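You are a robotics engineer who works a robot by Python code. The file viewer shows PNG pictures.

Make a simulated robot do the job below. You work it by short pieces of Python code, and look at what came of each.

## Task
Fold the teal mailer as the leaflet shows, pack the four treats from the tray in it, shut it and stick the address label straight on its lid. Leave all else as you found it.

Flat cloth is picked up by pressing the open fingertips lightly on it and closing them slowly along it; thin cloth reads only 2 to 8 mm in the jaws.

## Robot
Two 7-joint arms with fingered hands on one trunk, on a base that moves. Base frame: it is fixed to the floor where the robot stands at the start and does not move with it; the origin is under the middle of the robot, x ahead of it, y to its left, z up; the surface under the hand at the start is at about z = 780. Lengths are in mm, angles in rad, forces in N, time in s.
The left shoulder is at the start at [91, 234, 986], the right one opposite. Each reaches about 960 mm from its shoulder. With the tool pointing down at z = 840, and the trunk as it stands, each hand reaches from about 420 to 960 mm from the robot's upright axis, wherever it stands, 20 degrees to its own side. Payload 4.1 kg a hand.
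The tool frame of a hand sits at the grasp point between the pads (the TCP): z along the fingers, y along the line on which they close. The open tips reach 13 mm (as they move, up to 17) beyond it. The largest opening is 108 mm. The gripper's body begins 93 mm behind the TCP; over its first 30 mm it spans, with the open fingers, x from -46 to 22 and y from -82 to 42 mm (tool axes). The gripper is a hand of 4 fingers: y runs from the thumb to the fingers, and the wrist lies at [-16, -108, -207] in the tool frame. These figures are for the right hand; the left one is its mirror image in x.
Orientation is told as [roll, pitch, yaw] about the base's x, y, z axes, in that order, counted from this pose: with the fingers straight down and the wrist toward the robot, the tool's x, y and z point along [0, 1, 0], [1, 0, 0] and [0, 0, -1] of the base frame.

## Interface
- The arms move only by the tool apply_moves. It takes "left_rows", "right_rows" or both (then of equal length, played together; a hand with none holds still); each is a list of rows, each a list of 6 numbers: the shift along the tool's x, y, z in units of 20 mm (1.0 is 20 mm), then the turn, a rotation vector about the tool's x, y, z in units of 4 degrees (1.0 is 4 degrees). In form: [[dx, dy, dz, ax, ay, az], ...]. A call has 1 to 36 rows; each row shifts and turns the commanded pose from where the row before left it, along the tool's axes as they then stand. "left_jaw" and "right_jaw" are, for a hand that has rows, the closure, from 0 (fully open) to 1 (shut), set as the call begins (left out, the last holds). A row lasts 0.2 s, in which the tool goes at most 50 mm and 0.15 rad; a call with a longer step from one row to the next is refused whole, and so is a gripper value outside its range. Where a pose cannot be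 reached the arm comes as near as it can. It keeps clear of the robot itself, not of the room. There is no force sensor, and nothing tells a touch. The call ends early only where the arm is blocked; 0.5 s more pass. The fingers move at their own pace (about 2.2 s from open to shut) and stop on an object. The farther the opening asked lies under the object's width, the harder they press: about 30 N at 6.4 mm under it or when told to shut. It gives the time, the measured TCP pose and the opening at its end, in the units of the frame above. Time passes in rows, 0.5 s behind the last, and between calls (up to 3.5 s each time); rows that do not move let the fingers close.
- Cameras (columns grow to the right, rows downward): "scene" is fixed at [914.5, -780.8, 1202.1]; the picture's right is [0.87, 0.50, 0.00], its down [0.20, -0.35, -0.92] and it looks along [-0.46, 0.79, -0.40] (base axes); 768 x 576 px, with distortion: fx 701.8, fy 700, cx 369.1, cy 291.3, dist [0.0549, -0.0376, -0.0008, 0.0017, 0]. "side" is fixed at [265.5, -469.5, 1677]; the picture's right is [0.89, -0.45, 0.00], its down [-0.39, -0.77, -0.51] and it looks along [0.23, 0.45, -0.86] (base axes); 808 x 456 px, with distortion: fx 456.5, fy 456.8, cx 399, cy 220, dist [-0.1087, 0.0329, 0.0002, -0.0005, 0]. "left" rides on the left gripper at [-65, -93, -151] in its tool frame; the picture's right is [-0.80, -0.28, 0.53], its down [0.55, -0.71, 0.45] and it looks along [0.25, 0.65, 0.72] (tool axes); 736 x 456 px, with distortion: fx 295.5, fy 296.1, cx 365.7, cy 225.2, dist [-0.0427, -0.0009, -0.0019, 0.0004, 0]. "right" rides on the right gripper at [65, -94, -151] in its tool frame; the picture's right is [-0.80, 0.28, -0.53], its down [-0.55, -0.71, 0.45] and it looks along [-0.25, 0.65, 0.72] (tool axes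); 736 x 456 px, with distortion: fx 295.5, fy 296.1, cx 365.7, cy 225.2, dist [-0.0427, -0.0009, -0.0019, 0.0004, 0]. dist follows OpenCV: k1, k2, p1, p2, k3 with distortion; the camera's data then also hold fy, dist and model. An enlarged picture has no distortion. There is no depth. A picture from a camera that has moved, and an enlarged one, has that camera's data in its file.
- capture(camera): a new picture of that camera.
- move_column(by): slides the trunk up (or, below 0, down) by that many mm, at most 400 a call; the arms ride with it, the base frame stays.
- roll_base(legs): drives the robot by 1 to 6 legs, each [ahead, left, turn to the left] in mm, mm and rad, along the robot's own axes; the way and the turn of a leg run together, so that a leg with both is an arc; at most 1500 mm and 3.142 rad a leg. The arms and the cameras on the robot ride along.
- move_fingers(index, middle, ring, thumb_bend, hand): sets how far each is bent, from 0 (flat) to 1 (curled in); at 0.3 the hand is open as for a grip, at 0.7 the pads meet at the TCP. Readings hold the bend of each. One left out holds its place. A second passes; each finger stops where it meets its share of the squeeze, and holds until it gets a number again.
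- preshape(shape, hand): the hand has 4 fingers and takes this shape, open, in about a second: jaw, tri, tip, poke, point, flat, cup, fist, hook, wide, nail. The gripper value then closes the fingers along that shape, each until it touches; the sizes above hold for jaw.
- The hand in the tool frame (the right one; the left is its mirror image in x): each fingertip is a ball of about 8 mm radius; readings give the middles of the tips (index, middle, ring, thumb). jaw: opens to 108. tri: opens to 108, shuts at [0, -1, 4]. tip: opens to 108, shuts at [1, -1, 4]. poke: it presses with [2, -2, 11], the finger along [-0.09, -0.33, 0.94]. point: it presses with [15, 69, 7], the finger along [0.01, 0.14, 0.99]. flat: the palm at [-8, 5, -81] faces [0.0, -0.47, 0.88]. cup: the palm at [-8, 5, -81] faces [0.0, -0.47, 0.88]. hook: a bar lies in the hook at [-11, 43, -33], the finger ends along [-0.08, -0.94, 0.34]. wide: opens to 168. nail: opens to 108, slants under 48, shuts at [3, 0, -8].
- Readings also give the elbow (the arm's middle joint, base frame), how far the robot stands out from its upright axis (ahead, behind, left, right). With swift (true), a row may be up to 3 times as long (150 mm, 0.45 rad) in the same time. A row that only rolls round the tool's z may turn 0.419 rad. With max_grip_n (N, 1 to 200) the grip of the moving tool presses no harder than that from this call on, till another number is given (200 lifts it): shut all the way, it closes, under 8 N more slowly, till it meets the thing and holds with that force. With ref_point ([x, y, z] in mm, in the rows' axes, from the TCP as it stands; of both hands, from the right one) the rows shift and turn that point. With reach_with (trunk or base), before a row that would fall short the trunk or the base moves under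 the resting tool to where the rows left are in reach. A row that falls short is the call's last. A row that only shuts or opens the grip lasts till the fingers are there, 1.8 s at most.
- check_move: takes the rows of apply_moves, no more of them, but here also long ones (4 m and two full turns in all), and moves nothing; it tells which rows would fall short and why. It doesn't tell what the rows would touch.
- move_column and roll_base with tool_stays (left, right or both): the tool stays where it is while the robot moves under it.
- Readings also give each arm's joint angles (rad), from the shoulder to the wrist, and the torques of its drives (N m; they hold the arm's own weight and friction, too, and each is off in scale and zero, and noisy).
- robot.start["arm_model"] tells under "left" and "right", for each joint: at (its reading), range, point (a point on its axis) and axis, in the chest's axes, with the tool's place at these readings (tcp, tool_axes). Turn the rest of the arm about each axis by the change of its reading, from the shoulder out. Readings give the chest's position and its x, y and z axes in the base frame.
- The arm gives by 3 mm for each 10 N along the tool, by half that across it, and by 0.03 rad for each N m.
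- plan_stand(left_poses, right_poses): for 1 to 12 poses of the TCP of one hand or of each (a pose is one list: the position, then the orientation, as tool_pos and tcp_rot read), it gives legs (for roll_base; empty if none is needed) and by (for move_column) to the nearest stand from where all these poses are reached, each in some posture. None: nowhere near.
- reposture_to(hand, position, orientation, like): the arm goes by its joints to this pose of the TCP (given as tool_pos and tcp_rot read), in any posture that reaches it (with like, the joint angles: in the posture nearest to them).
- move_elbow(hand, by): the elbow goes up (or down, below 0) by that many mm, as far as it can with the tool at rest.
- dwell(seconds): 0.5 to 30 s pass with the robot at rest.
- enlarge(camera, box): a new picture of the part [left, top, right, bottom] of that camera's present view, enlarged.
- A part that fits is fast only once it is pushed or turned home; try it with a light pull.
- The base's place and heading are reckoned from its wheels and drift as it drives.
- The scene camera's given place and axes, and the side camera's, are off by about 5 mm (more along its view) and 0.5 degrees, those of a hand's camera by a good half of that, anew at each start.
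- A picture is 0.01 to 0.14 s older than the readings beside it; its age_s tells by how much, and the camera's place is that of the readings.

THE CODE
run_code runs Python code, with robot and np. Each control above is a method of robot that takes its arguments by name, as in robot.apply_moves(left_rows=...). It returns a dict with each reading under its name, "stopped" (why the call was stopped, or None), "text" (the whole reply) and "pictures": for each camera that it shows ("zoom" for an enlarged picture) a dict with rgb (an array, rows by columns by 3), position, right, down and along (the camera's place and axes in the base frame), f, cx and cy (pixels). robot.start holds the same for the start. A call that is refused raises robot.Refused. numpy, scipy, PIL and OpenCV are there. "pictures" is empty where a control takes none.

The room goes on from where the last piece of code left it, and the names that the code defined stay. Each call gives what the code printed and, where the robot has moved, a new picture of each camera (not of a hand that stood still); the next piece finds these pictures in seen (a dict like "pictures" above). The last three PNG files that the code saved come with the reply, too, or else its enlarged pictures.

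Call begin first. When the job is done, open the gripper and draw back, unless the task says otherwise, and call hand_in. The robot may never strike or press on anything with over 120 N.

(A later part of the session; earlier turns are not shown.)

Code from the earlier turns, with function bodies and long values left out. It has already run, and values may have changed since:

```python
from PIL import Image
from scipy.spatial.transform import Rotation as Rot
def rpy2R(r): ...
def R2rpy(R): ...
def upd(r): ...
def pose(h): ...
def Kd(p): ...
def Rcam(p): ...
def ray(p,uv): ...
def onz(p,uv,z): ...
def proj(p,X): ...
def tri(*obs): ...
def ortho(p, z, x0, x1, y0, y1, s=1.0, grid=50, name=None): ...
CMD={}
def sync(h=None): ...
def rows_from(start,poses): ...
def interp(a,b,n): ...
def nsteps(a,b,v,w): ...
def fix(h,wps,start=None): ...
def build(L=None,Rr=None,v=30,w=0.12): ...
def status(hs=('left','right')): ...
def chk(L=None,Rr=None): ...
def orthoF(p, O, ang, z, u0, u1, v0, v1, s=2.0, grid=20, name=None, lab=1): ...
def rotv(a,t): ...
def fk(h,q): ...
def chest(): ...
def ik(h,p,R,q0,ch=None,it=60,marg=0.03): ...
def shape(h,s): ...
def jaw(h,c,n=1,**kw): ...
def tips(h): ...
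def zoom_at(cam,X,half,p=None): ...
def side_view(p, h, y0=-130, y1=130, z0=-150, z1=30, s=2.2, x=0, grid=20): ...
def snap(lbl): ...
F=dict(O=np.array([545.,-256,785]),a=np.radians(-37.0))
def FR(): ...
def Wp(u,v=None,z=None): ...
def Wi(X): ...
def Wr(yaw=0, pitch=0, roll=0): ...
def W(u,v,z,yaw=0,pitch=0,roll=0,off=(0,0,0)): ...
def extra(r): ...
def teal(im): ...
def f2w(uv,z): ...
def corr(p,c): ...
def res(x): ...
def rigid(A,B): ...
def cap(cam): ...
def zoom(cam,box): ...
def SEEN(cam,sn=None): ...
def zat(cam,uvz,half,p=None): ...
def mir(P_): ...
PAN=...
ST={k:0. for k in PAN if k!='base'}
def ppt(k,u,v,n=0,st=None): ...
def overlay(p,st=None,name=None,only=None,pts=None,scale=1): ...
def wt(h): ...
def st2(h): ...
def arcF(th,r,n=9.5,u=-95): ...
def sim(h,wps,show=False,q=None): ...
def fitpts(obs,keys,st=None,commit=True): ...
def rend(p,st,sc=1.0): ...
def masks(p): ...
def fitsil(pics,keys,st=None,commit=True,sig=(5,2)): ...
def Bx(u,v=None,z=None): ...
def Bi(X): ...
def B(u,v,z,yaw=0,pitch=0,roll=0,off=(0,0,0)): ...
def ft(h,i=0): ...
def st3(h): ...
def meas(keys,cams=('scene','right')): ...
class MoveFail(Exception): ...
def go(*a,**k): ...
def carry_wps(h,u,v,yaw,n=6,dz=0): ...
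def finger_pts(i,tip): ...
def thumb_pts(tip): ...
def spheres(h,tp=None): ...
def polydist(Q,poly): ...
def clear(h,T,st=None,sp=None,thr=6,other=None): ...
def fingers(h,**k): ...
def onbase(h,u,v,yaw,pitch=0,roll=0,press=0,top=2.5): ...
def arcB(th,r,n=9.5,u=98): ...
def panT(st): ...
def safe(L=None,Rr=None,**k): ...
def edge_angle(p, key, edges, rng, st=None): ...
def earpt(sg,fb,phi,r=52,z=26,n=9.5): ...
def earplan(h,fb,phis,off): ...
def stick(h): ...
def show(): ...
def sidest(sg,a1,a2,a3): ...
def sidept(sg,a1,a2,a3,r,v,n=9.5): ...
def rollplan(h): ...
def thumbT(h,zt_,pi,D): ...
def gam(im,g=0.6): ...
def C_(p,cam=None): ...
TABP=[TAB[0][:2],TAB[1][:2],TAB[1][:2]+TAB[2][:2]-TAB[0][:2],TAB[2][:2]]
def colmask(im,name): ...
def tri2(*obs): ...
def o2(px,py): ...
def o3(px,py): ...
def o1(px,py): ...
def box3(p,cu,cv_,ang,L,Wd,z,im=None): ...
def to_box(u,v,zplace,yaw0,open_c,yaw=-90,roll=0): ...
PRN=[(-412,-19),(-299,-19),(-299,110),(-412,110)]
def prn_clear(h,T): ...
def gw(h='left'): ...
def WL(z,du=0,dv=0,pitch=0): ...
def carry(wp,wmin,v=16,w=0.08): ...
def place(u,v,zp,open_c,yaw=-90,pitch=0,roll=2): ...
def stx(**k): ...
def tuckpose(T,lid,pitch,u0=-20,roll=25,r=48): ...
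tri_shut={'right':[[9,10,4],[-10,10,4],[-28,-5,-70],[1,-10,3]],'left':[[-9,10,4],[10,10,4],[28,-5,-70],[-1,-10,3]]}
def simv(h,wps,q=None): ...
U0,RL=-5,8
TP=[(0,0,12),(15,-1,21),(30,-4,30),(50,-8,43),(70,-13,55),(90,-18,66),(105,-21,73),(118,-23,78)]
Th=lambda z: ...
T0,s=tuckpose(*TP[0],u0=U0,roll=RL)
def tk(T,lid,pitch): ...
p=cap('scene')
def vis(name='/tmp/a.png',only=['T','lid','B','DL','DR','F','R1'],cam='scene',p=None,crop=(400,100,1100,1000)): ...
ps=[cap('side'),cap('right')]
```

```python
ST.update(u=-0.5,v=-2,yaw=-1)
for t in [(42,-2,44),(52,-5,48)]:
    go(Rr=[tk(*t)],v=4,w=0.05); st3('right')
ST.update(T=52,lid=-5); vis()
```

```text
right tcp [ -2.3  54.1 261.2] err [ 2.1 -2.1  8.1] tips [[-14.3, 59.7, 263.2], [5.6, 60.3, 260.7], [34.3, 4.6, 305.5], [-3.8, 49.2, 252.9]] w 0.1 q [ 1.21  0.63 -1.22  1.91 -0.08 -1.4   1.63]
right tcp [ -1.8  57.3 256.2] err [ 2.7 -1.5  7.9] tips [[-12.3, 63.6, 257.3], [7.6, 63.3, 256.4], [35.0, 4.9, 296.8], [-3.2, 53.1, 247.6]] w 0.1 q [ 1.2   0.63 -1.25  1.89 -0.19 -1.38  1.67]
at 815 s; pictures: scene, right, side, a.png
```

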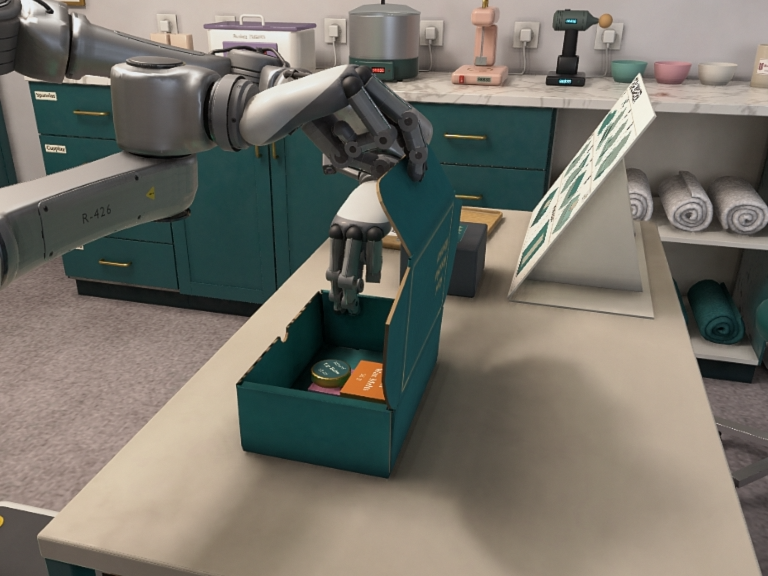

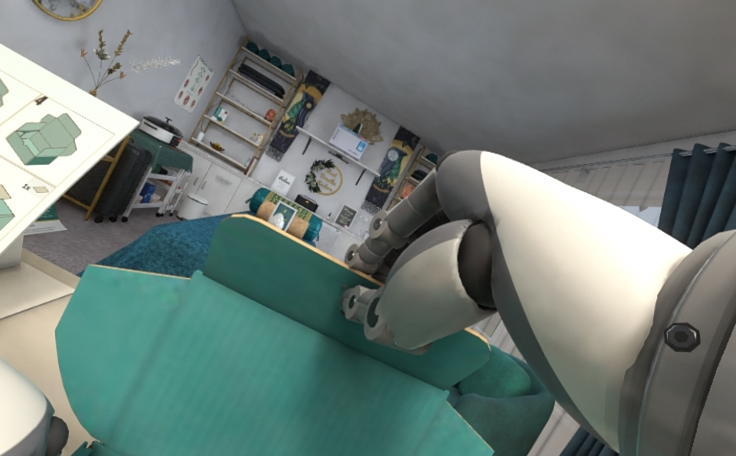

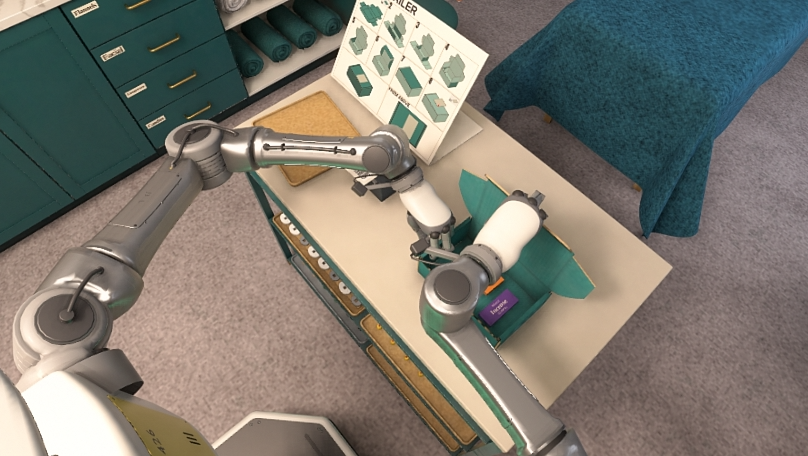

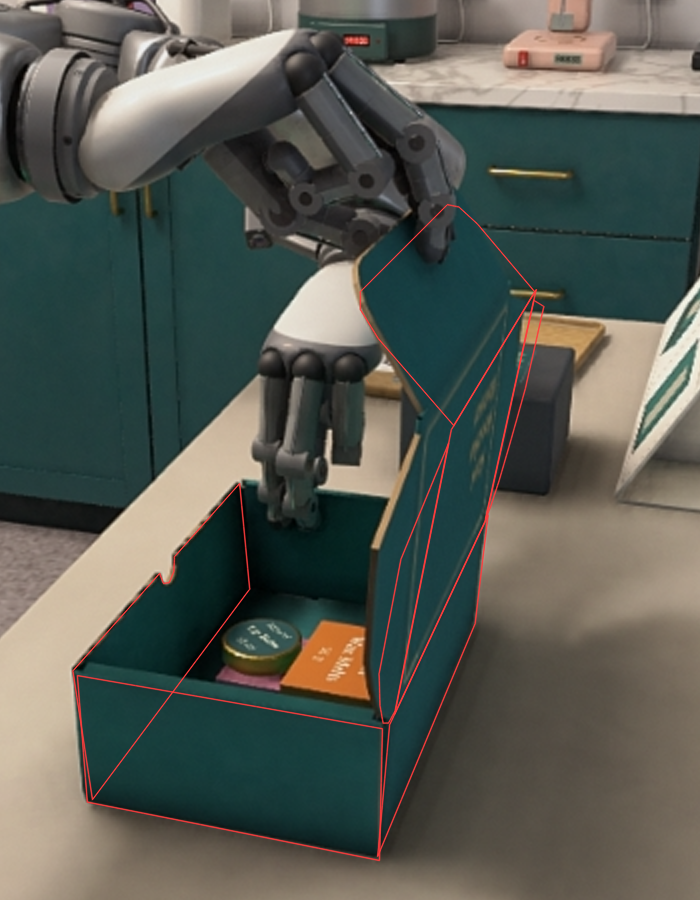

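```python
for t in [(70,-11,56),(90,-17,66),(105,-21,73)]:
    go(Rr=[tk(*t)],v=5,w=0.05); st3('right')
ST.update(T=98,lid=-20); vis(); print(clear('right',CMD['right'],thr=25,other=(CMD['left'],spheres('left'))))
```

```text
right tcp [ -4.6  66.7 242.9] err [-0.1  0.5  5.6] tips [[-13.7, 72.9, 244.5], [4.4, 74.3, 244.4], [32.3, 9.3, 276.0], [-6.0, 63.7, 233.8]] w 0.1 q [ 1.15  0.61 -1.3   1.81 -0.41 -1.32  1.75]
right tcp [ -2.7  74.2 225.9] err [ 1.7 -0.2  3.9] tips [[-12.4, 80.4, 229.4], [6.3, 81.4, 228.7], [34.2, 11.9, 248.4], [-4.2, 72.8, 216.4]] w 0.1 q [ 1.1   0.58 -1.35  1.68 -0.68 -1.28  1.89]
right tcp [ -2.8  78.9 211.4] err [ 1.7 -2.   2.4] tips [[-9.3, 83.2, 213.9], [6.2, 85.7, 215.1], [34.2, 14.5, 226.5], [-4.2, 78.7, 201.8]] w 0.1 q [ 1.09  0.56 -1.4   1.57 -0.85 -1.28  2.01]
midT/T:-8 idxT/T:-8 idxD/T:-6 midD/T:-3 idxM/T:1 thT/T:5 midM/T:6 thD/T:7 thM/T:13
at 819 s; pictures: scene, right, side, a.png
```

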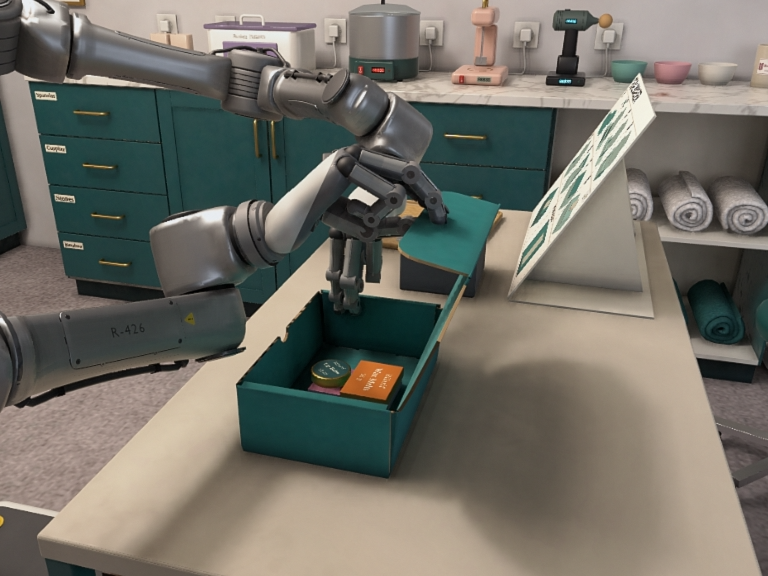

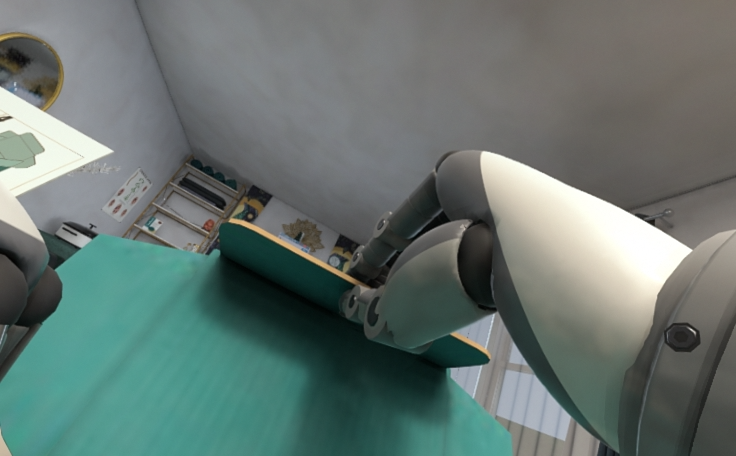

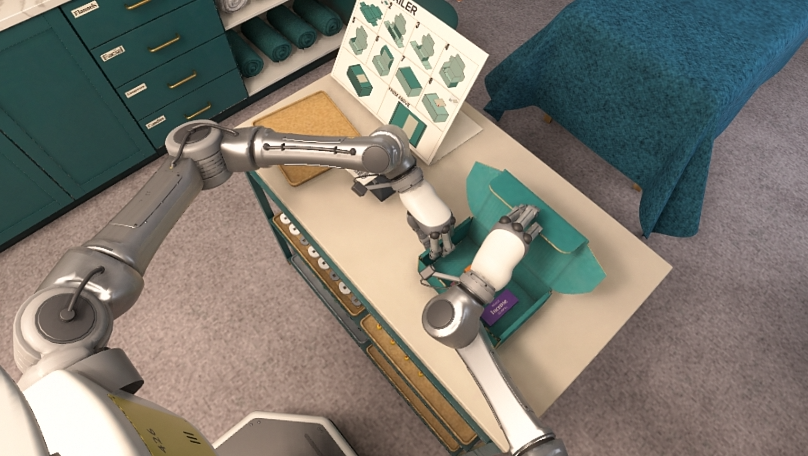

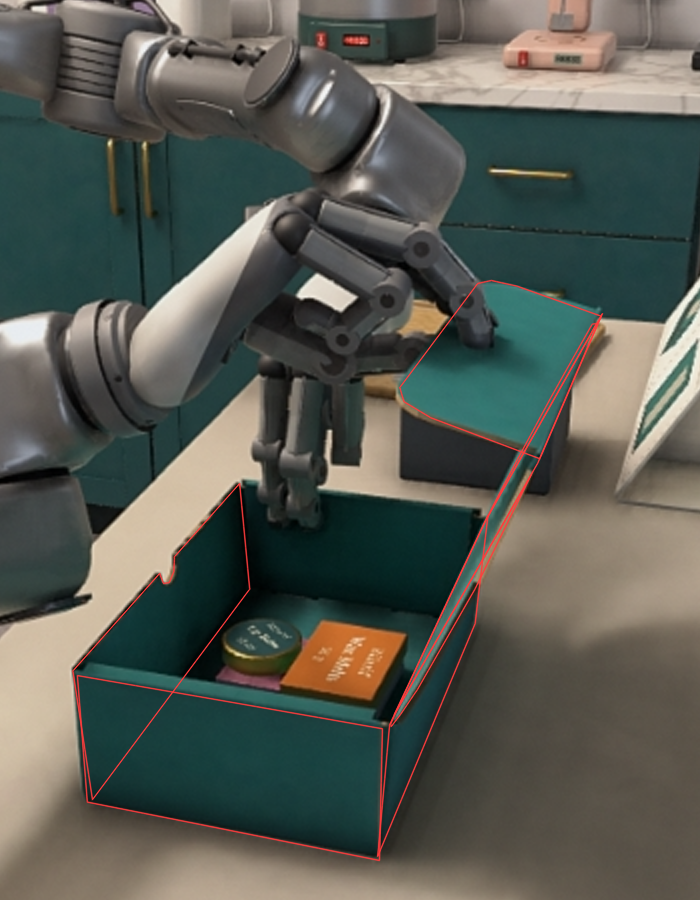

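```python
T,s=tuckpose(121,-24,77,u0=U0,roll=RL)
N,C,Rd=spheres('right'); X=Wi(C@T[1].T+T[0]); sp2=spheres('left'); X2=Wi(sp2[1]@CMD['left'][1].T+CMD['left'][0]); D=np.linalg.norm(X[:,None]-X2,axis=-1)-Rd[:,None]-sp2[2]; print('hands',D.min())
go(Rr=[tk(121,-24,77)],v=5,w=0.05); st3('right')
ST.update(T=117,lid=-23); vis('/tmp/a.png')
go(Rr=[tk(100,-15,71),tk(80,-2,66)],v=6,w=0.05); st3('right')
ST.update(T=80,lid=-2); vis('/tmp/b.png')
jaw('right',0.7,n=4); st3('right')
p,R=CMD['right']; go(Rr=[(p-R[:,2]*50,R)],v=8)
```

```text
hands 37.939197486631215
right tcp [ -3.4  85.4 199.7] err [ 1.  -1.4  5. ] tips [[-17.6, 88.6, 202.8], [4.7, 91.0, 202.8], [33.4, 19.8, 209.4], [-4.1, 85.7, 190.6]] w 0.1 q [ 1.07  0.53 -1.42  1.47 -0.96 -1.29  2.11]
right tcp [ -2.4  36.8 228.2] err [ 2.1 -0.9  2.2] tips [[-14.9, 40.5, 231.1], [5.8, 42.9, 230.2], [34.2, -25.6, 250.9], [-3.1, 35.3, 219.2]] w 0.1 q [ 1.06  0.59 -1.35  1.8  -0.7  -1.36  1.82]
right tcp [ -2.7  36.8 227.8] err [ 1.8 -1.   1.8] tips [[-12.2, 48.4, 248.6], [5.8, 52.3, 247.5], [32.3, -17.5, 243.3], [-1.1, 29.6, 202.5]] w 32.6 q [ 1.06  0.59 -1.35  1.8  -0.69 -1.36  1.82]
at 828 s; pictures: scene, right, side, a.png, b.png
```

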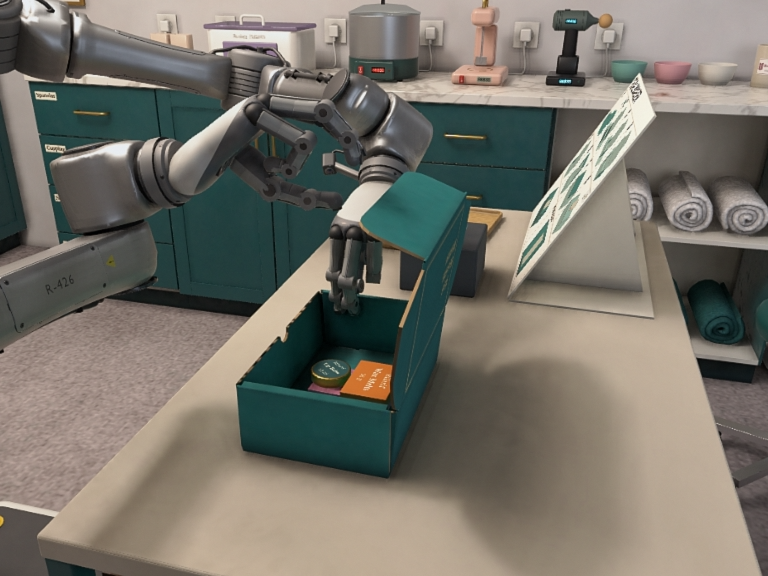

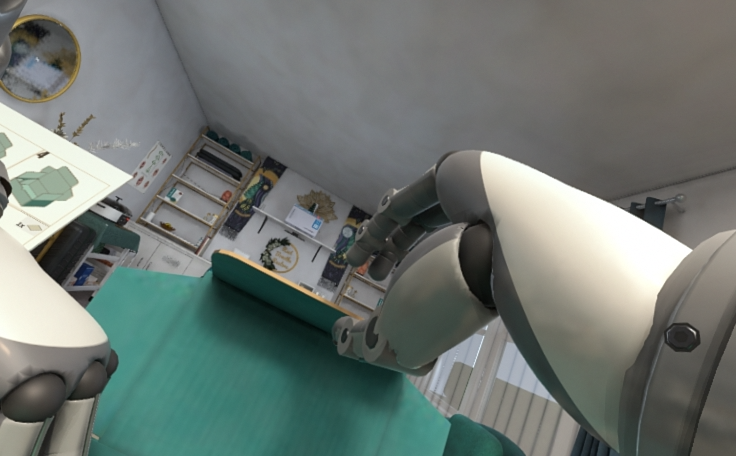

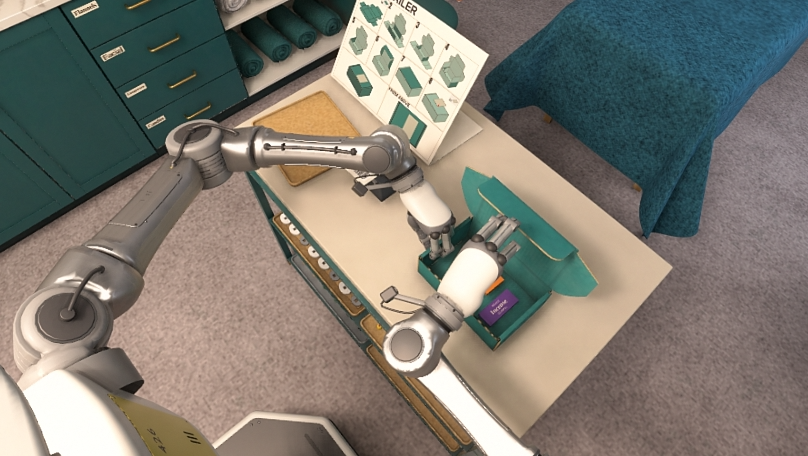

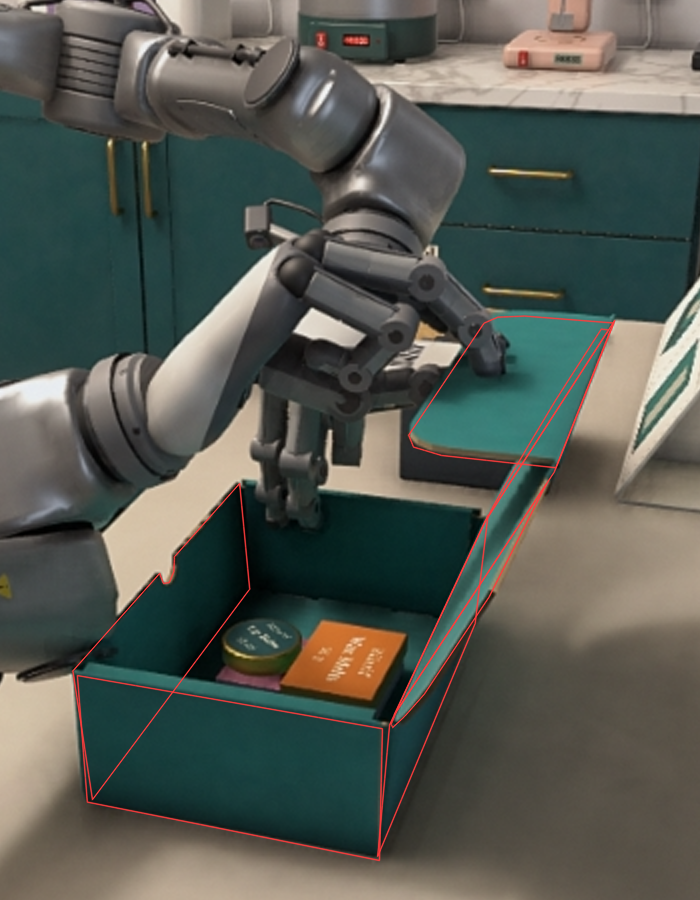

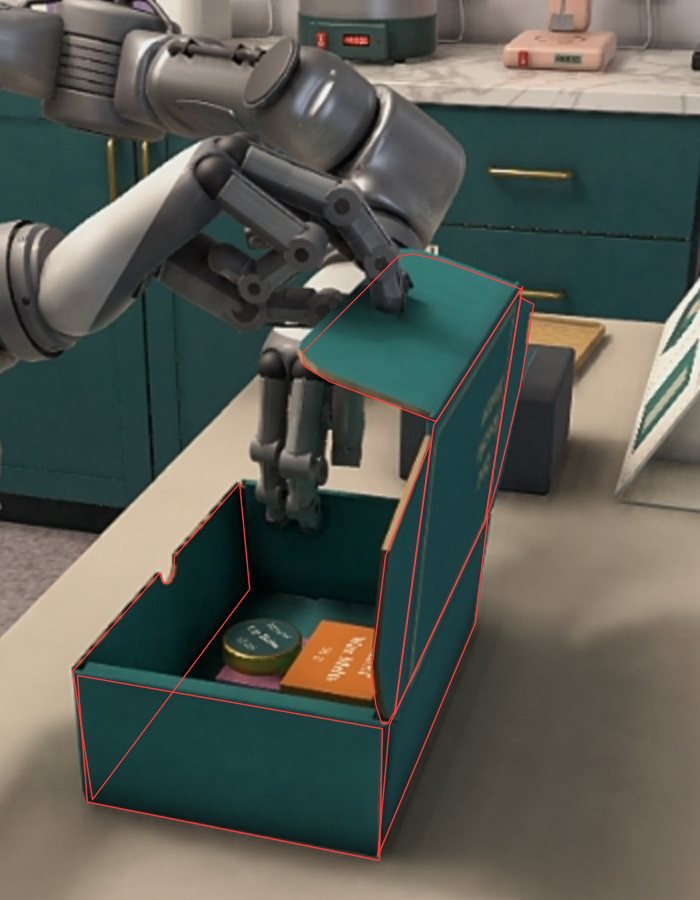

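```python
jaw('left',0.66,n=4); go(L=[Th(105)],v=12)
safe(Rr=[W(120,-40,260,0,40,25),W(260,-20,200,0,15,45)],v=25)
safe(L=[W(-170,-50,160,-70,10,0),W(-260,-20,200,0,15,-45)],v=25)
ST.update(T=75,lid=-5)
ps=[cap('side'),cap('scene'),cap('right'),cap('left')]
fitsil(ps,['u','v','yaw','lid','T'],commit=True)
vis('/tmp/a.png'); overlay(ps[2],name='/tmp/b.png'); overlay(ps[3],name='/tmp/c.png'); st3('left'); st3('right')
```

```text
{'u': -0.6, 'v': -1.1, 'yaw': -0.7, 'lid': -4.1, 'T': 74.3}
left tcp [-256.9  -20.8  200.4] err [2.2 1.2 0.4] tips [[-247.5, 4.5, 210.7], [-261.5, 7.1, 197.8], [-318.5, -35.0, 221.0], [-255.6, -46.1, 189.8]] w 36.7 q [ 0.68  1.38 -0.77  2.07  1.03 -0.36  1.27]
right tcp [261.8 -13.  200.8] err [0.9 2.8 0.8] tips [[252.6, 8.8, 210.8], [264.5, 13.1, 197.3], [323.6, -25.7, 221.6], [261.1, -37.1, 190.3]] w 32.6 q [ 0.96  1.5  -1.24  2.02  0.52 -0.11  1.84]
at 838 s; pictures: scene, right, left, side, a.png, b.png, c.png
```

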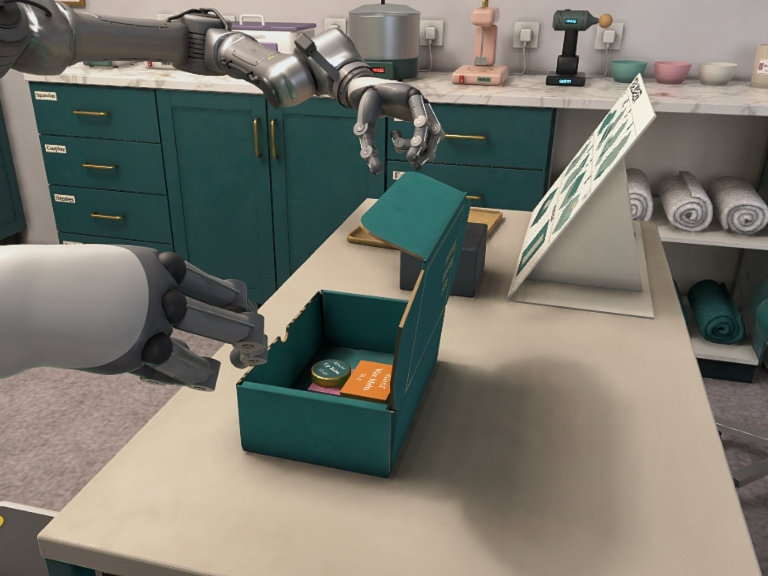

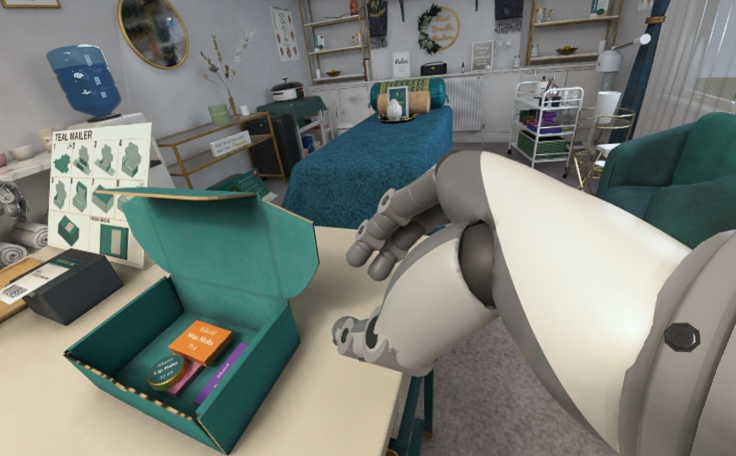

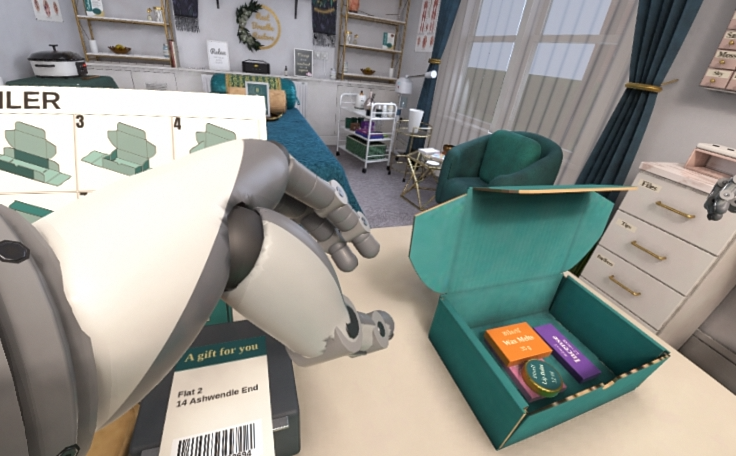

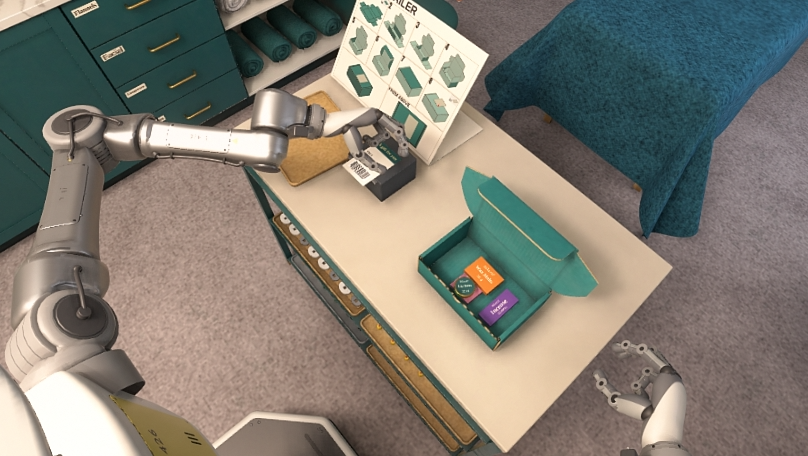

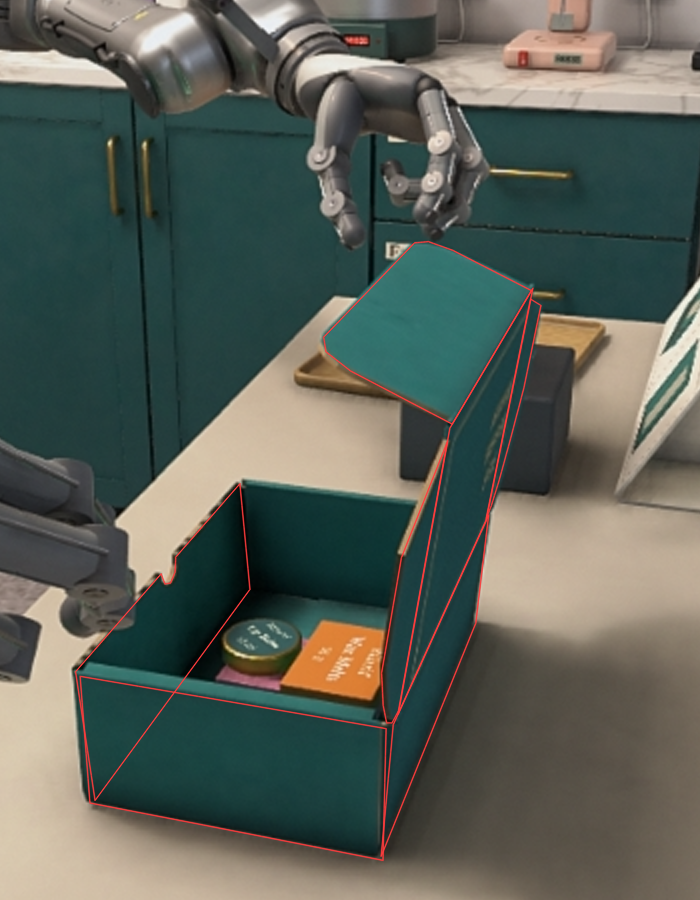

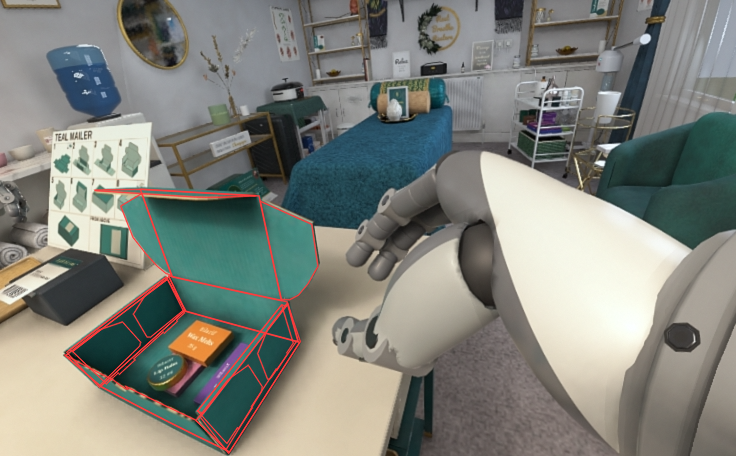

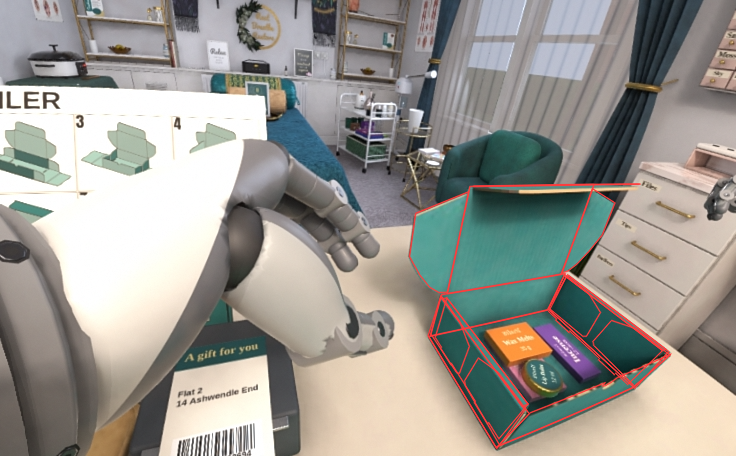

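```python
def uax(): 
    a=F['a']+np.radians(ST['yaw']); return np.array([np.cos(a),np.sin(a),0])
def dpose(h,al,lid,ah,th,rho=60,r=47,hh=82,dz=0,st=None):
    sg=1 if h=='right' else -1; s=dict(st or ST); s.update(DL=al,DR=al,lid=lid)
    P=ppt('DR' if sg>0 else 'DL',sg*(102+r),143+hh,0,s)+[0,0,dz]
    R=Rot.from_rotvec(uax()*np.radians(th)).as_matrix()@Wr(s['yaw']-sg*ah,0,sg*rho)
    return (Wp(*P)-R@np.array([0,0,4.]),R),s
SP={h:spheres(h,tri_shut[h]) for h in ('left','right')}
def clr2(h,T,s,other=None,thr=20,sp=None,skip=()):
    N,C,Rd=sp or SP[h]; X=Wi(C@T[1].T+T[0]); res={}
    def add(k,d):
        for i in np.where(d<thr)[0]:
            if k in skip and N[i][-1] in 'TD': continue
            key=(N[i],k); res[key]=min(res.get(key,99),d[i])
    for k,(R,t) in panT(s).items():
        if k in('FR','FL','BR','BL'): continue
        Q=(X-t)@R; add(k,np.hypot(polydist(Q,PAN[k][3]),np.maximum(np.abs(Q[:,2])-1.5,0))-Rd)
    add('table',np.hypot(polydist(X,TABP),np.maximum(X[:,2],0))-Rd)
    add('printer',np.hypot(polydist(X,PRN),np.maximum(X[:,2]-78,0))-Rd)
    if other is not None:
        T2,sp2=other; X2=Wi(sp2[1]@T2[1].T+T2[0]); D=np.linalg.norm(X[:,None]-X2,axis=-1)-Rd[:,None]-sp2[2]; add('OTHER',D.min(1)-10)
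    return ' '.join('%s/%s:%.0f'%(a,b,v) for (a,b),v in sorted(res.items(),key=lambda kv:kv[1])[:7])
DP=[(0,-4,5,0),(5,15,20,8),(25,15,32,8),(45,8,45,4),(70,3,58,0),(93,3,66,0),(93,20,66,10),(93,35,66,20),(93,45,62,25)]
for rho in (55,70):
    print('rho',rho)
    for d in DP:
        (TL,s),(TR,_)=dpose('left',*d,rho=rho),dpose('right',*d,rho=rho)
        print(d,np.round(Wi(TL[0])),clr2('left',TL,s,(TR,SP['right']),skip=('DL',)))
    for h in ('left','right'): simv(h,[dpose(h,*d,rho=rho)[0] for d in DP])
```

```text
rho 55
(0, -4, 5, 0) [-152.   86.  157.] idxM/DL:10 thM/DL:11 midM/DL:15 idxP/DL:19
(5, 15, 20, 8) [-152.   54.  155.] thM/DL:11 idxM/DL:11 midM/DL:12
(25, 15, 32, 8) [-148.   37.  152.] thM/DL:9 idxM/DL:13 midM/DL:14
(45, 8, 45, 4) [-138.   33.  154.] thM/DL:8 idxM/DL:13 midM/DL:16
(70, 3, 58, 0) [-120.   29.  158.] thM/DL:5 idxM/DL:13 midM/DL:18
(93, 3, 66, 0) [-101.   25.  158.] thM/DL:3 wrist/OTHER:5 idxM/DL:12 midM/DL:19
(93, 20, 66, 10) [-101.    3.  140.] thM/DL:1 wrist/OTHER:5 idxM/DL:12 midM/DL:19
(93, 35, 66, 20) [-102.  -12.  119.] thM/DL:-0 wrist/OTHER:5 idxM/DL:12 midM/DL:19
(93, 45, 62, 25) [-102.  -18.  104.] thM/DL:-3 ringM/L2:6 ringD/L2:6 ringM/L1:6 ringD/L1:6 ringM/F:9 ringD/F:9
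   [-152.   86.  157.] err 0.0 margin 0.51 j4 [ 0.95  0.98 -0.92  1.68  1.21 -0.52  1.29] [[-495.0, -332.0, 250.0], [-440.0, -237.0, 247.0], [-322.0, -36.0, 263.0]]
   [-152.   54.  155.] err 0.0 margin 0.61 j4 [ 0.64  0.86 -0.7   1.9   0.4  -0.68  1.83] [[-488.0, -381.0, 153.0], [-421.0, -293.0, 157.0], [-285.0, -121.0, 237.0]]
   [-148.   37.  152.] err 0.0 margin 0.53 j4 [ 0.55  0.71 -0.63  1.99  0.12 -0.93  1.98] [[-453.0, -395.0, 102.0], [-381.0, -312.0, 116.0], [-244.0, -161.0, 230.0]]
   [-138.   33.  154.] err 0.0 margin 0.50 j4 [ 0.58  0.57 -0.64  2.02 -0.04 -1.27  2.09] [[-406.0, -377.0, 80.0], [-328.0, -303.0, 106.0], [-190.0, -176.0, 245.0]]
   [-120.   29.  158.] err 0.0 margin 0.42 j6 [ 0.65  0.42 -0.67  1.98 -0.17 -1.58  2.17] [[-346.0, -350.0, 73.0], [-264.0, -284.0, 106.0], [-126.0, -180.0, 263.0]]
   [-101.   25.  158.] err 0.0 margin 0.29 j6 [ 0.69  0.3  -0.7   1.91 -0.31 -1.72  2.23] [[-301.0, -339.0, 68.0], [-217.0, -277.0, 101.0], [-77.0, -182.0, 263.0]]
   [-101.    3.  140.] err 0.0 margin 0.36 j6 [ 0.57  0.34 -0.79  1.93 -0.53 -1.57  2.36] [[-321.0, -378.0, 40.0], [-233.0, -315.0, 61.0], [-78.0, -220.0, 208.0]]
   [-102.  -12.  119.] err 0.0 margin 0.48 j7 [ 0.45  0.34 -0.83  1.88 -0.78 -1.39  2.53] [[-329.0, -419.0, 16.0], [-243.0, -351.0, 22.0], [-78.0, -243.0, 148.0]]
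   [-102.  -18.  104.] err 0.0 margin 0.38 j7 [ 0.38  0.38 -0.83  1.84 -0.9  -1.23  2.62] [[-346.0, -443.0, 9.0], [-263.0, -371.0, 3.0], [-93.0, -252.0, 111.0]]
   [153.  82. 157.] err 0.0 margin 0.54 j4 [ 1.22  1.11 -1.46  1.7   0.83 -0.18  1.9 ] [[510.0, -319.0, 336.0], [456.0, -230.0, 299.0], [320.0, -43.0, 263.0]]
   [152.  50. 155.] err 0.0 margin 0.61 j4 [ 0.74  0.98 -0.92  1.91  0.21 -0.62  2.17] [[516.0, -369.0, 201.0], [446.0, -286.0, 187.0], [281.0, -128.0, 237.0]]
   [147.  34. 152.] err 0.0 margin 0.51 j4 [ 0.64  0.86 -0.83  2.    0.02 -0.93  2.27] [[492.0, -377.0, 152.0], [412.0, -301.0, 149.0], [239.0, -167.0, 230.0]]
   [137.  30. 154.] err 0.0 margin 0.47 j4 [ 0.68  0.73 -0.83  2.04 -0.03 -1.29  2.34] [[450.0, -355.0, 129.0], [362.0, -289.0, 138.0], [185.0, -181.0, 246.0]]
   [119.  26. 158.] err 0.0 margin 0.37 j6 [ 0.75  0.56 -0.84  2.01 -0.09 -1.64  2.4 ] [[388.0, -324.0, 115.0], [295.0, -268.0, 134.0], [120.0, -183.0, 263.0]]
   [101.  23. 158.] err 0.0 margin 0.21 j6 [ 0.78  0.43 -0.86  1.94 -0.19 -1.8   2.44] [[341.0, -311.0, 105.0], [246.0, -259.0, 127.0], [72.0, -184.0, 263.0]]
   [100.   1. 140.] err 0.0 margin 0.26 j6 [ 0.67  0.44 -0.94  1.95 -0.44 -1.69  2.54] [[353.0, -345.0, 75.0], [257.0, -293.0, 85.0], [71.0, -222.0, 208.0]]
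   [100. -14. 119.] err 0.0 margin 0.34 j7 [ 0.56  0.44 -0.98  1.89 -0.71 -1.55  2.66] [[359.0, -381.0, 47.0], [264.0, -325.0, 43.0], [71.0, -245.0, 148.0]]
   [100. -21. 104.] err 0.0 margin 0.26 j7 [ 0.5   0.47 -1.    1.85 -0.83 -1.41  2.74] [[375.0, -403.0, 39.0], [284.0, -343.0, 25.0], [86.0, -254.0, 111.0]]
rho 70
(0, -4, 5, 0) [-152.   86.  156.] idxM/DL:10 thM/DL:11 midM/DL:15
(5, 15, 20, 8) [-152.   54.  154.] idxM/DL:10 midM/DL:12 thM/DL:12
(25, 15, 32, 8) [-148.   37.  151.] thM/DL:10 idxM/DL:12 midM/DL:14
(45, 8, 45, 4) [-138.   33.  154.] thM/DL:9 idxM/DL:13 midM/DL:16
(70, 3, 58, 0) [-120.   28.  157.] thM/DL:7 idxM/DL:14 midM/DL:18
(93, 3, 66, 0) [-101.   25.  157.] thM/DL:5 idxM/DL:14 midM/DL:19
(93, 20, 66, 10) [-102.    3.  139.] thM/DL:4 idxM/DL:14 midM/DL:19
(93, 35, 66, 20) [-102.  -12.  118.] thM/DL:2 ringM/L2:9 ringD/L2:9 ringM/L1:10 ringD/L1:10 ringM/L3:12 ringD/L3:12
(93, 45, 62, 25) [-102.  -18.  103.] ringM/L1:-3 ringD/L1:-3 ringM/L2:-1 ringD/L2:-1 thM/DL:1 ringM/L3:4 ringD/L3:4
   [-152.   86.  156.] err 0.0 margin 0.52 j4 [ 0.9   0.98 -0.92  1.64  1.53 -0.28  1.11] [[-501.0, -342.0, 238.0], [-451.0, -244.0, 229.0], [-344.0, -37.0, 212.0]]
   [-152.   54.  154.] err 0.0 margin 0.67 j4 [ 0.49  0.71 -0.52  1.84  0.44 -0.46  1.72] [[-457.0, -411.0, 92.0], [-403.0, -316.0, 100.0], [-305.0, -121.0, 185.0]]
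   [-148.   37.  151.] err 0.1 margin 0.58 j4 [ 0.37  0.47 -0.39  1.93  0.1  -0.68  1.8 ] [[-388.0, -441.0, 27.0], [-336.0, -346.0, 50.0], [-263.0, -165.0, 178.0]]
   [-138.   33.  154.] err 0.0 margin 0.55 j4 [ 0.37  0.26 -0.36  1.97 -0.19 -0.94  1.88] [[-313.0, -442.0, 0.0], [-262.0, -350.0, 36.0], [-206.0, -188.0, 194.0]]
   [-120.   28.  157.] err 0.0 margin 0.47 j2 [ 0.4   0.07 -0.39  1.93 -0.49 -1.17  1.97] [[-240.0, -433.0, -4.0], [-187.0, -345.0, 37.0], [-137.0, -198.0, 213.0]]
   [-101.   25.  157.] err 0.0 margin 0.37 j2 [ 0.42 -0.03 -0.42  1.85 -0.71 -1.24  2.07] [[-199.0, -432.0, -2.0], [-143.0, -345.0, 37.0], [-87.0, -202.0, 213.0]]
   [-102.    3.  139.] err 0.1 margin 0.38 j2 [ 0.27 -0.02 -0.45  1.83 -0.93 -0.99  2.27] [[-208.0, -484.0, -25.0], [-152.0, -391.0, -2.0], [-87.0, -230.0, 154.0]]
   [-102.  -12.  118.] err 0.0 margin 0.33 j2 [ 0.15 -0.07 -0.38  1.72 -1.29 -0.69  2.6 ] [[-195.0, -530.0, -36.0], [-150.0, -430.0, -34.0], [-87.0, -244.0, 93.0]]
   [-102.  -18.  103.] err 0.1 margin 0.13 j7 [ 0.09 -0.06 -0.3   1.67 -1.56 -0.48  2.87] [[-201.0, -550.0, -40.0], [-165.0, -446.0, -50.0], [-103.0, -248.0, 57.0]]
   [153.  82. 156.] err 0.0 margin 0.56 j4 [ 1.    1.06 -1.25  1.63  0.76  0.01  1.97] [[514.0, -334.0, 273.0], [465.0, -242.0, 238.0], [341.0, -45.0, 212.0]]
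   [152.  50. 154.] err 0.0 margin 0.67 j4 [ 0.5   0.76 -0.6   1.84  0.24 -0.43  1.96] [[475.0, -408.0, 104.0], [417.0, -314.0, 104.0], [301.0, -128.0, 185.0]]
   [148.  34. 151.] err 0.0 margin 0.58 j4 [ 0.38  0.55 -0.48  1.93 -0.04 -0.67  2.01] [[416.0, -435.0, 40.0], [357.0, -344.0, 56.0], [257.0, -171.0, 178.0]]
   [138.  30. 154.] err 0.0 margin 0.54 j4 [ 0.38  0.36 -0.46  1.97 -0.27 -0.98  2.07] [[350.0, -432.0, 12.0], [289.0, -345.0, 41.0], [200.0, -193.0, 194.0]]
   [120.  25. 157.] err 0.0 margin 0.55 j4 [ 0.43  0.18 -0.49  1.94 -0.51 -1.25  2.12] [[280.0, -418.0, 4.0], [215.0, -336.0, 41.0], [131.0, -202.0, 213.0]]
   [101.  23. 157.] err 0.0 margin 0.47 j2 [ 0.46  0.06 -0.52  1.86 -0.7  -1.34  2.19] [[235.0, -414.0, 4.0], [168.0, -334.0, 39.0], [80.0, -204.0, 213.0]]
   [100.   0. 139.] err 0.0 margin 0.47 j2 [ 0.32  0.07 -0.55  1.83 -0.93 -1.12  2.39] [[246.0, -464.0, -19.0], [179.0, -378.0, 1.0], [80.0, -232.0, 154.0]]
   [100. -14. 118.] err 0.0 margin 0.32 j7 [ 0.19  0.03 -0.5   1.72 -1.27 -0.86  2.68] [[236.0, -510.0, -34.0], [179.0, -416.0, -33.0], [80.0, -246.0, 93.0]]
   [100. -21. 103.] err 0.0 margin 0.11 j7 [ 0.13  0.04 -0.43  1.67 -1.48 -0.67  2.89] [[243.0, -532.0, -39.0], [194.0, -433.0, -49.0], [96.0, -250.0, 57.0]]
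at 838 s; pictures: none, as the robot has not moved
```

```python
RHO,RR,HH=52,49,82
def dp(h,*d,**k): return dpose(h,*d,rho=RHO,r=RR,hh=HH,**k)[0]
def back(T,d): return (T[0]-T[1][:,2]*d,T[1])
TL,TR=dp('left',0,ST['lid'],5,0),dp('right',0,ST['lid'],5,0)
for h,T in (('left',TL),('right',TR)):
    for d in (60,30,0): print(h,d,clr2(h,back(T,d),ST,sp=spheres(h)))
safe(L=[back(TL,60)],Rr=[back(TR,60)],v=25,lj=0.66,rj=0.66)
go(L=[TL],Rr=[TR],v=10); st3('left'); st3('right')
print(np.round(ppt('DL',-102-RR,143+HH),1),np.round(ppt('DR',102+RR,143+HH),1))
```

```text
left 60 
left 30 idxT/DL:13 idxD/DL:19 midT/DL:20
left 0 idxT/DL:17 midT/DL:17 thT/DL:17
right 60 
right 30 idxT/DR:11 idxD/DR:17 midT/DR:18
right 0 idxT/DR:13 midT/DR:15 thT/DR:16 idxD/DR:17 thD/DR:19
left tcp [-152.5   86.2  158.5] err [1.6 1.  1.3] tips [[-145.6, 113.8, 163.0], [-157.9, 112.2, 148.4], [-215.7, 73.0, 174.6], [-148.8, 59.3, 154.9]] w 36.7 q [ 0.97  1.   -0.94  1.71  1.16 -0.56  1.34]
right tcp [154.4  85.2 157. ] err [ 0.3  0.  -0.2] tips [[148.0, 111.8, 161.3], [159.2, 110.7, 147.3], [217.5, 72.0, 173.1], [150.8, 58.7, 152.9]] w 36.1 q [ 1.26  1.13 -1.48  1.73  0.83 -0.22  1.89]
[-150.6   86.1  154.7] [151.4  82.5 154.7]
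at 843 s; pictures: scene, right, left, side
```

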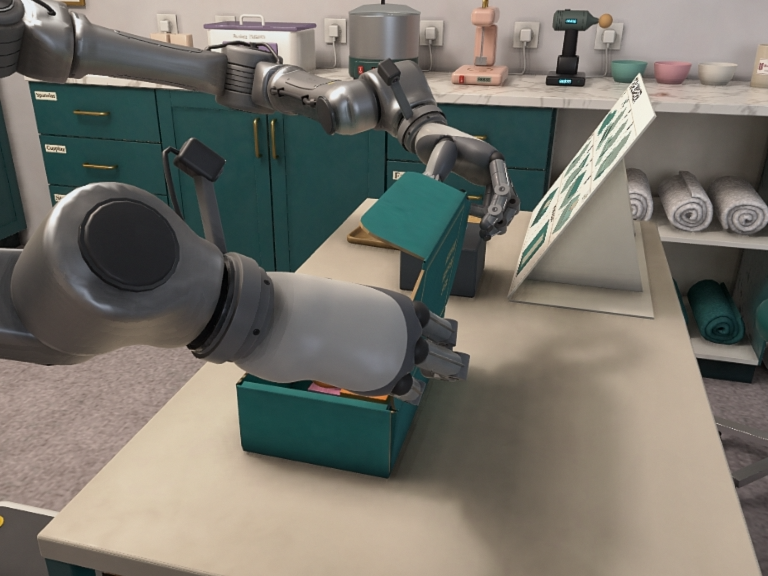

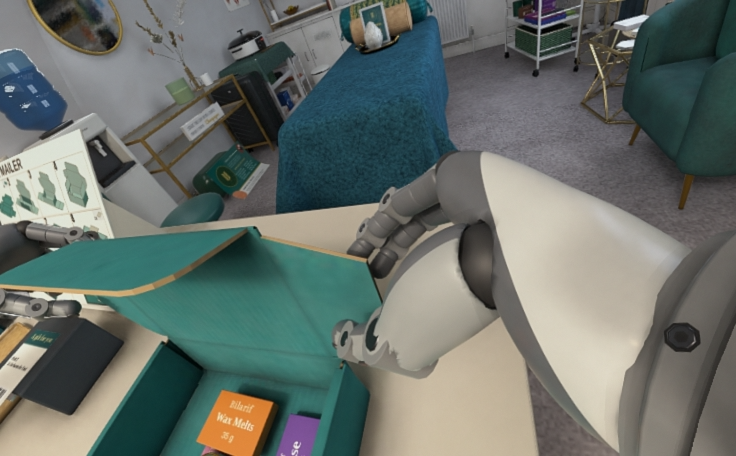

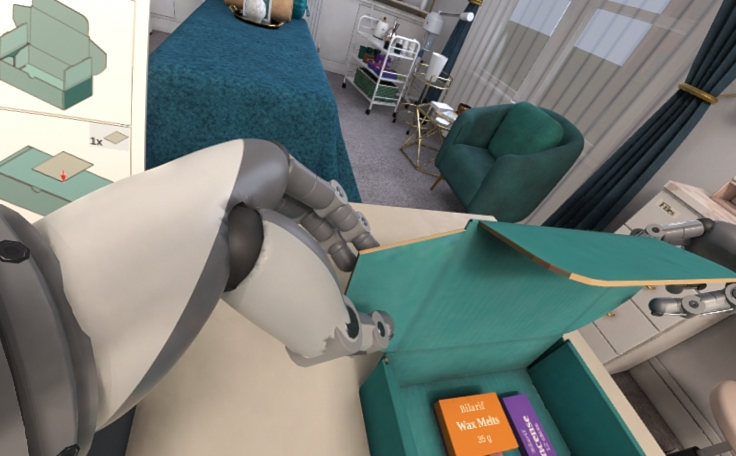

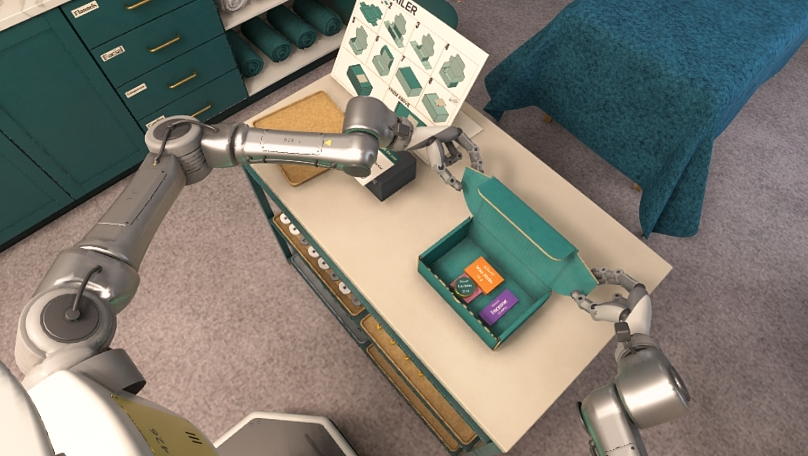

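```python
RR=47
go(L=[dp('left',0,ST['lid'],5,0)],Rr=[dp('right',0,ST['lid'],5,0)],v=4)
upd(robot.apply_moves(left_rows=[[0]*6]*6,right_rows=[[0]*6]*6,left_jaw=1.0,right_jaw=1.0,max_grip_n=25)); st3('left'); st3('right')
def both(ds,v=6,w=0.05,dz=-2.5):
    go(L=[dp('left',*d,dz=dz) for d in ds],Rr=[dp('right',*d,dz=dz) for d in ds],v=v,w=w); st3('left'); st3('right')
both([(0,-4,8,0),(3,6,16,4),(8,15,24,8)])
ST.update(lid=15,DL=6,DR=6)
ps=[cap('side'),cap('right'),cap('left')]
fitsil(ps,['u','v','yaw','lid','DL','DR'],commit=False)
overlay(ps[0],name='/tmp/a.png',scale=2); overlay(ps[1],name='/tmp/b.png'); overlay(ps[2],name='/tmp/c.png');
```

```text
left tcp [-149.    88.5  157.1] err [ 3.2  3.3 -0.1] tips [[-138.5, 92.8, 164.8], [-154.5, 92.7, 145.9], [-220.8, 77.7, 179.7], [-145.4, 80.9, 156.2]] w 0.3 q [ 0.97  0.99 -0.94  1.71  1.15 -0.56  1.34]
right tcp [152.8  86.6 157.2] err [0.7 1.4 0. ] tips [[142.7, 90.3, 162.0], [156.1, 88.9, 147.1], [224.6, 76.4, 179.9], [149.0, 76.6, 156.3]] w 0.3 q [ 1.26  1.12 -1.48  1.73  0.83 -0.22  1.89]
left tcp [-148.3   52.6  155.5] err [3.2 2.3 3.4] tips [[-141.7, 59.0, 161.6], [-154.9, 58.8, 146.1], [-212.8, 16.3, 172.6], [-143.4, 46.0, 154.2]] w 0.3 q [ 0.65  0.84 -0.71  1.94  0.3  -0.82  1.91]
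right tcp [152.4  51.8 154.5] err [1.  1.5 2.4] tips [[144.1, 56.4, 161.4], [154.9, 56.3, 145.8], [217.0, 15.9, 172.2], [145.6, 43.7, 152.5]] w 0.3 q [ 0.83  1.03 -1.05  1.95  0.12 -0.73  2.34]
{'u': 1.5, 'v': 1.4, 'yaw': -2.0, 'lid': 9.3, 'DL': 27.7, 'DR': 20.9}
at 849 s; pictures: scene, right, left, side, a.png, b.png, c.png
```

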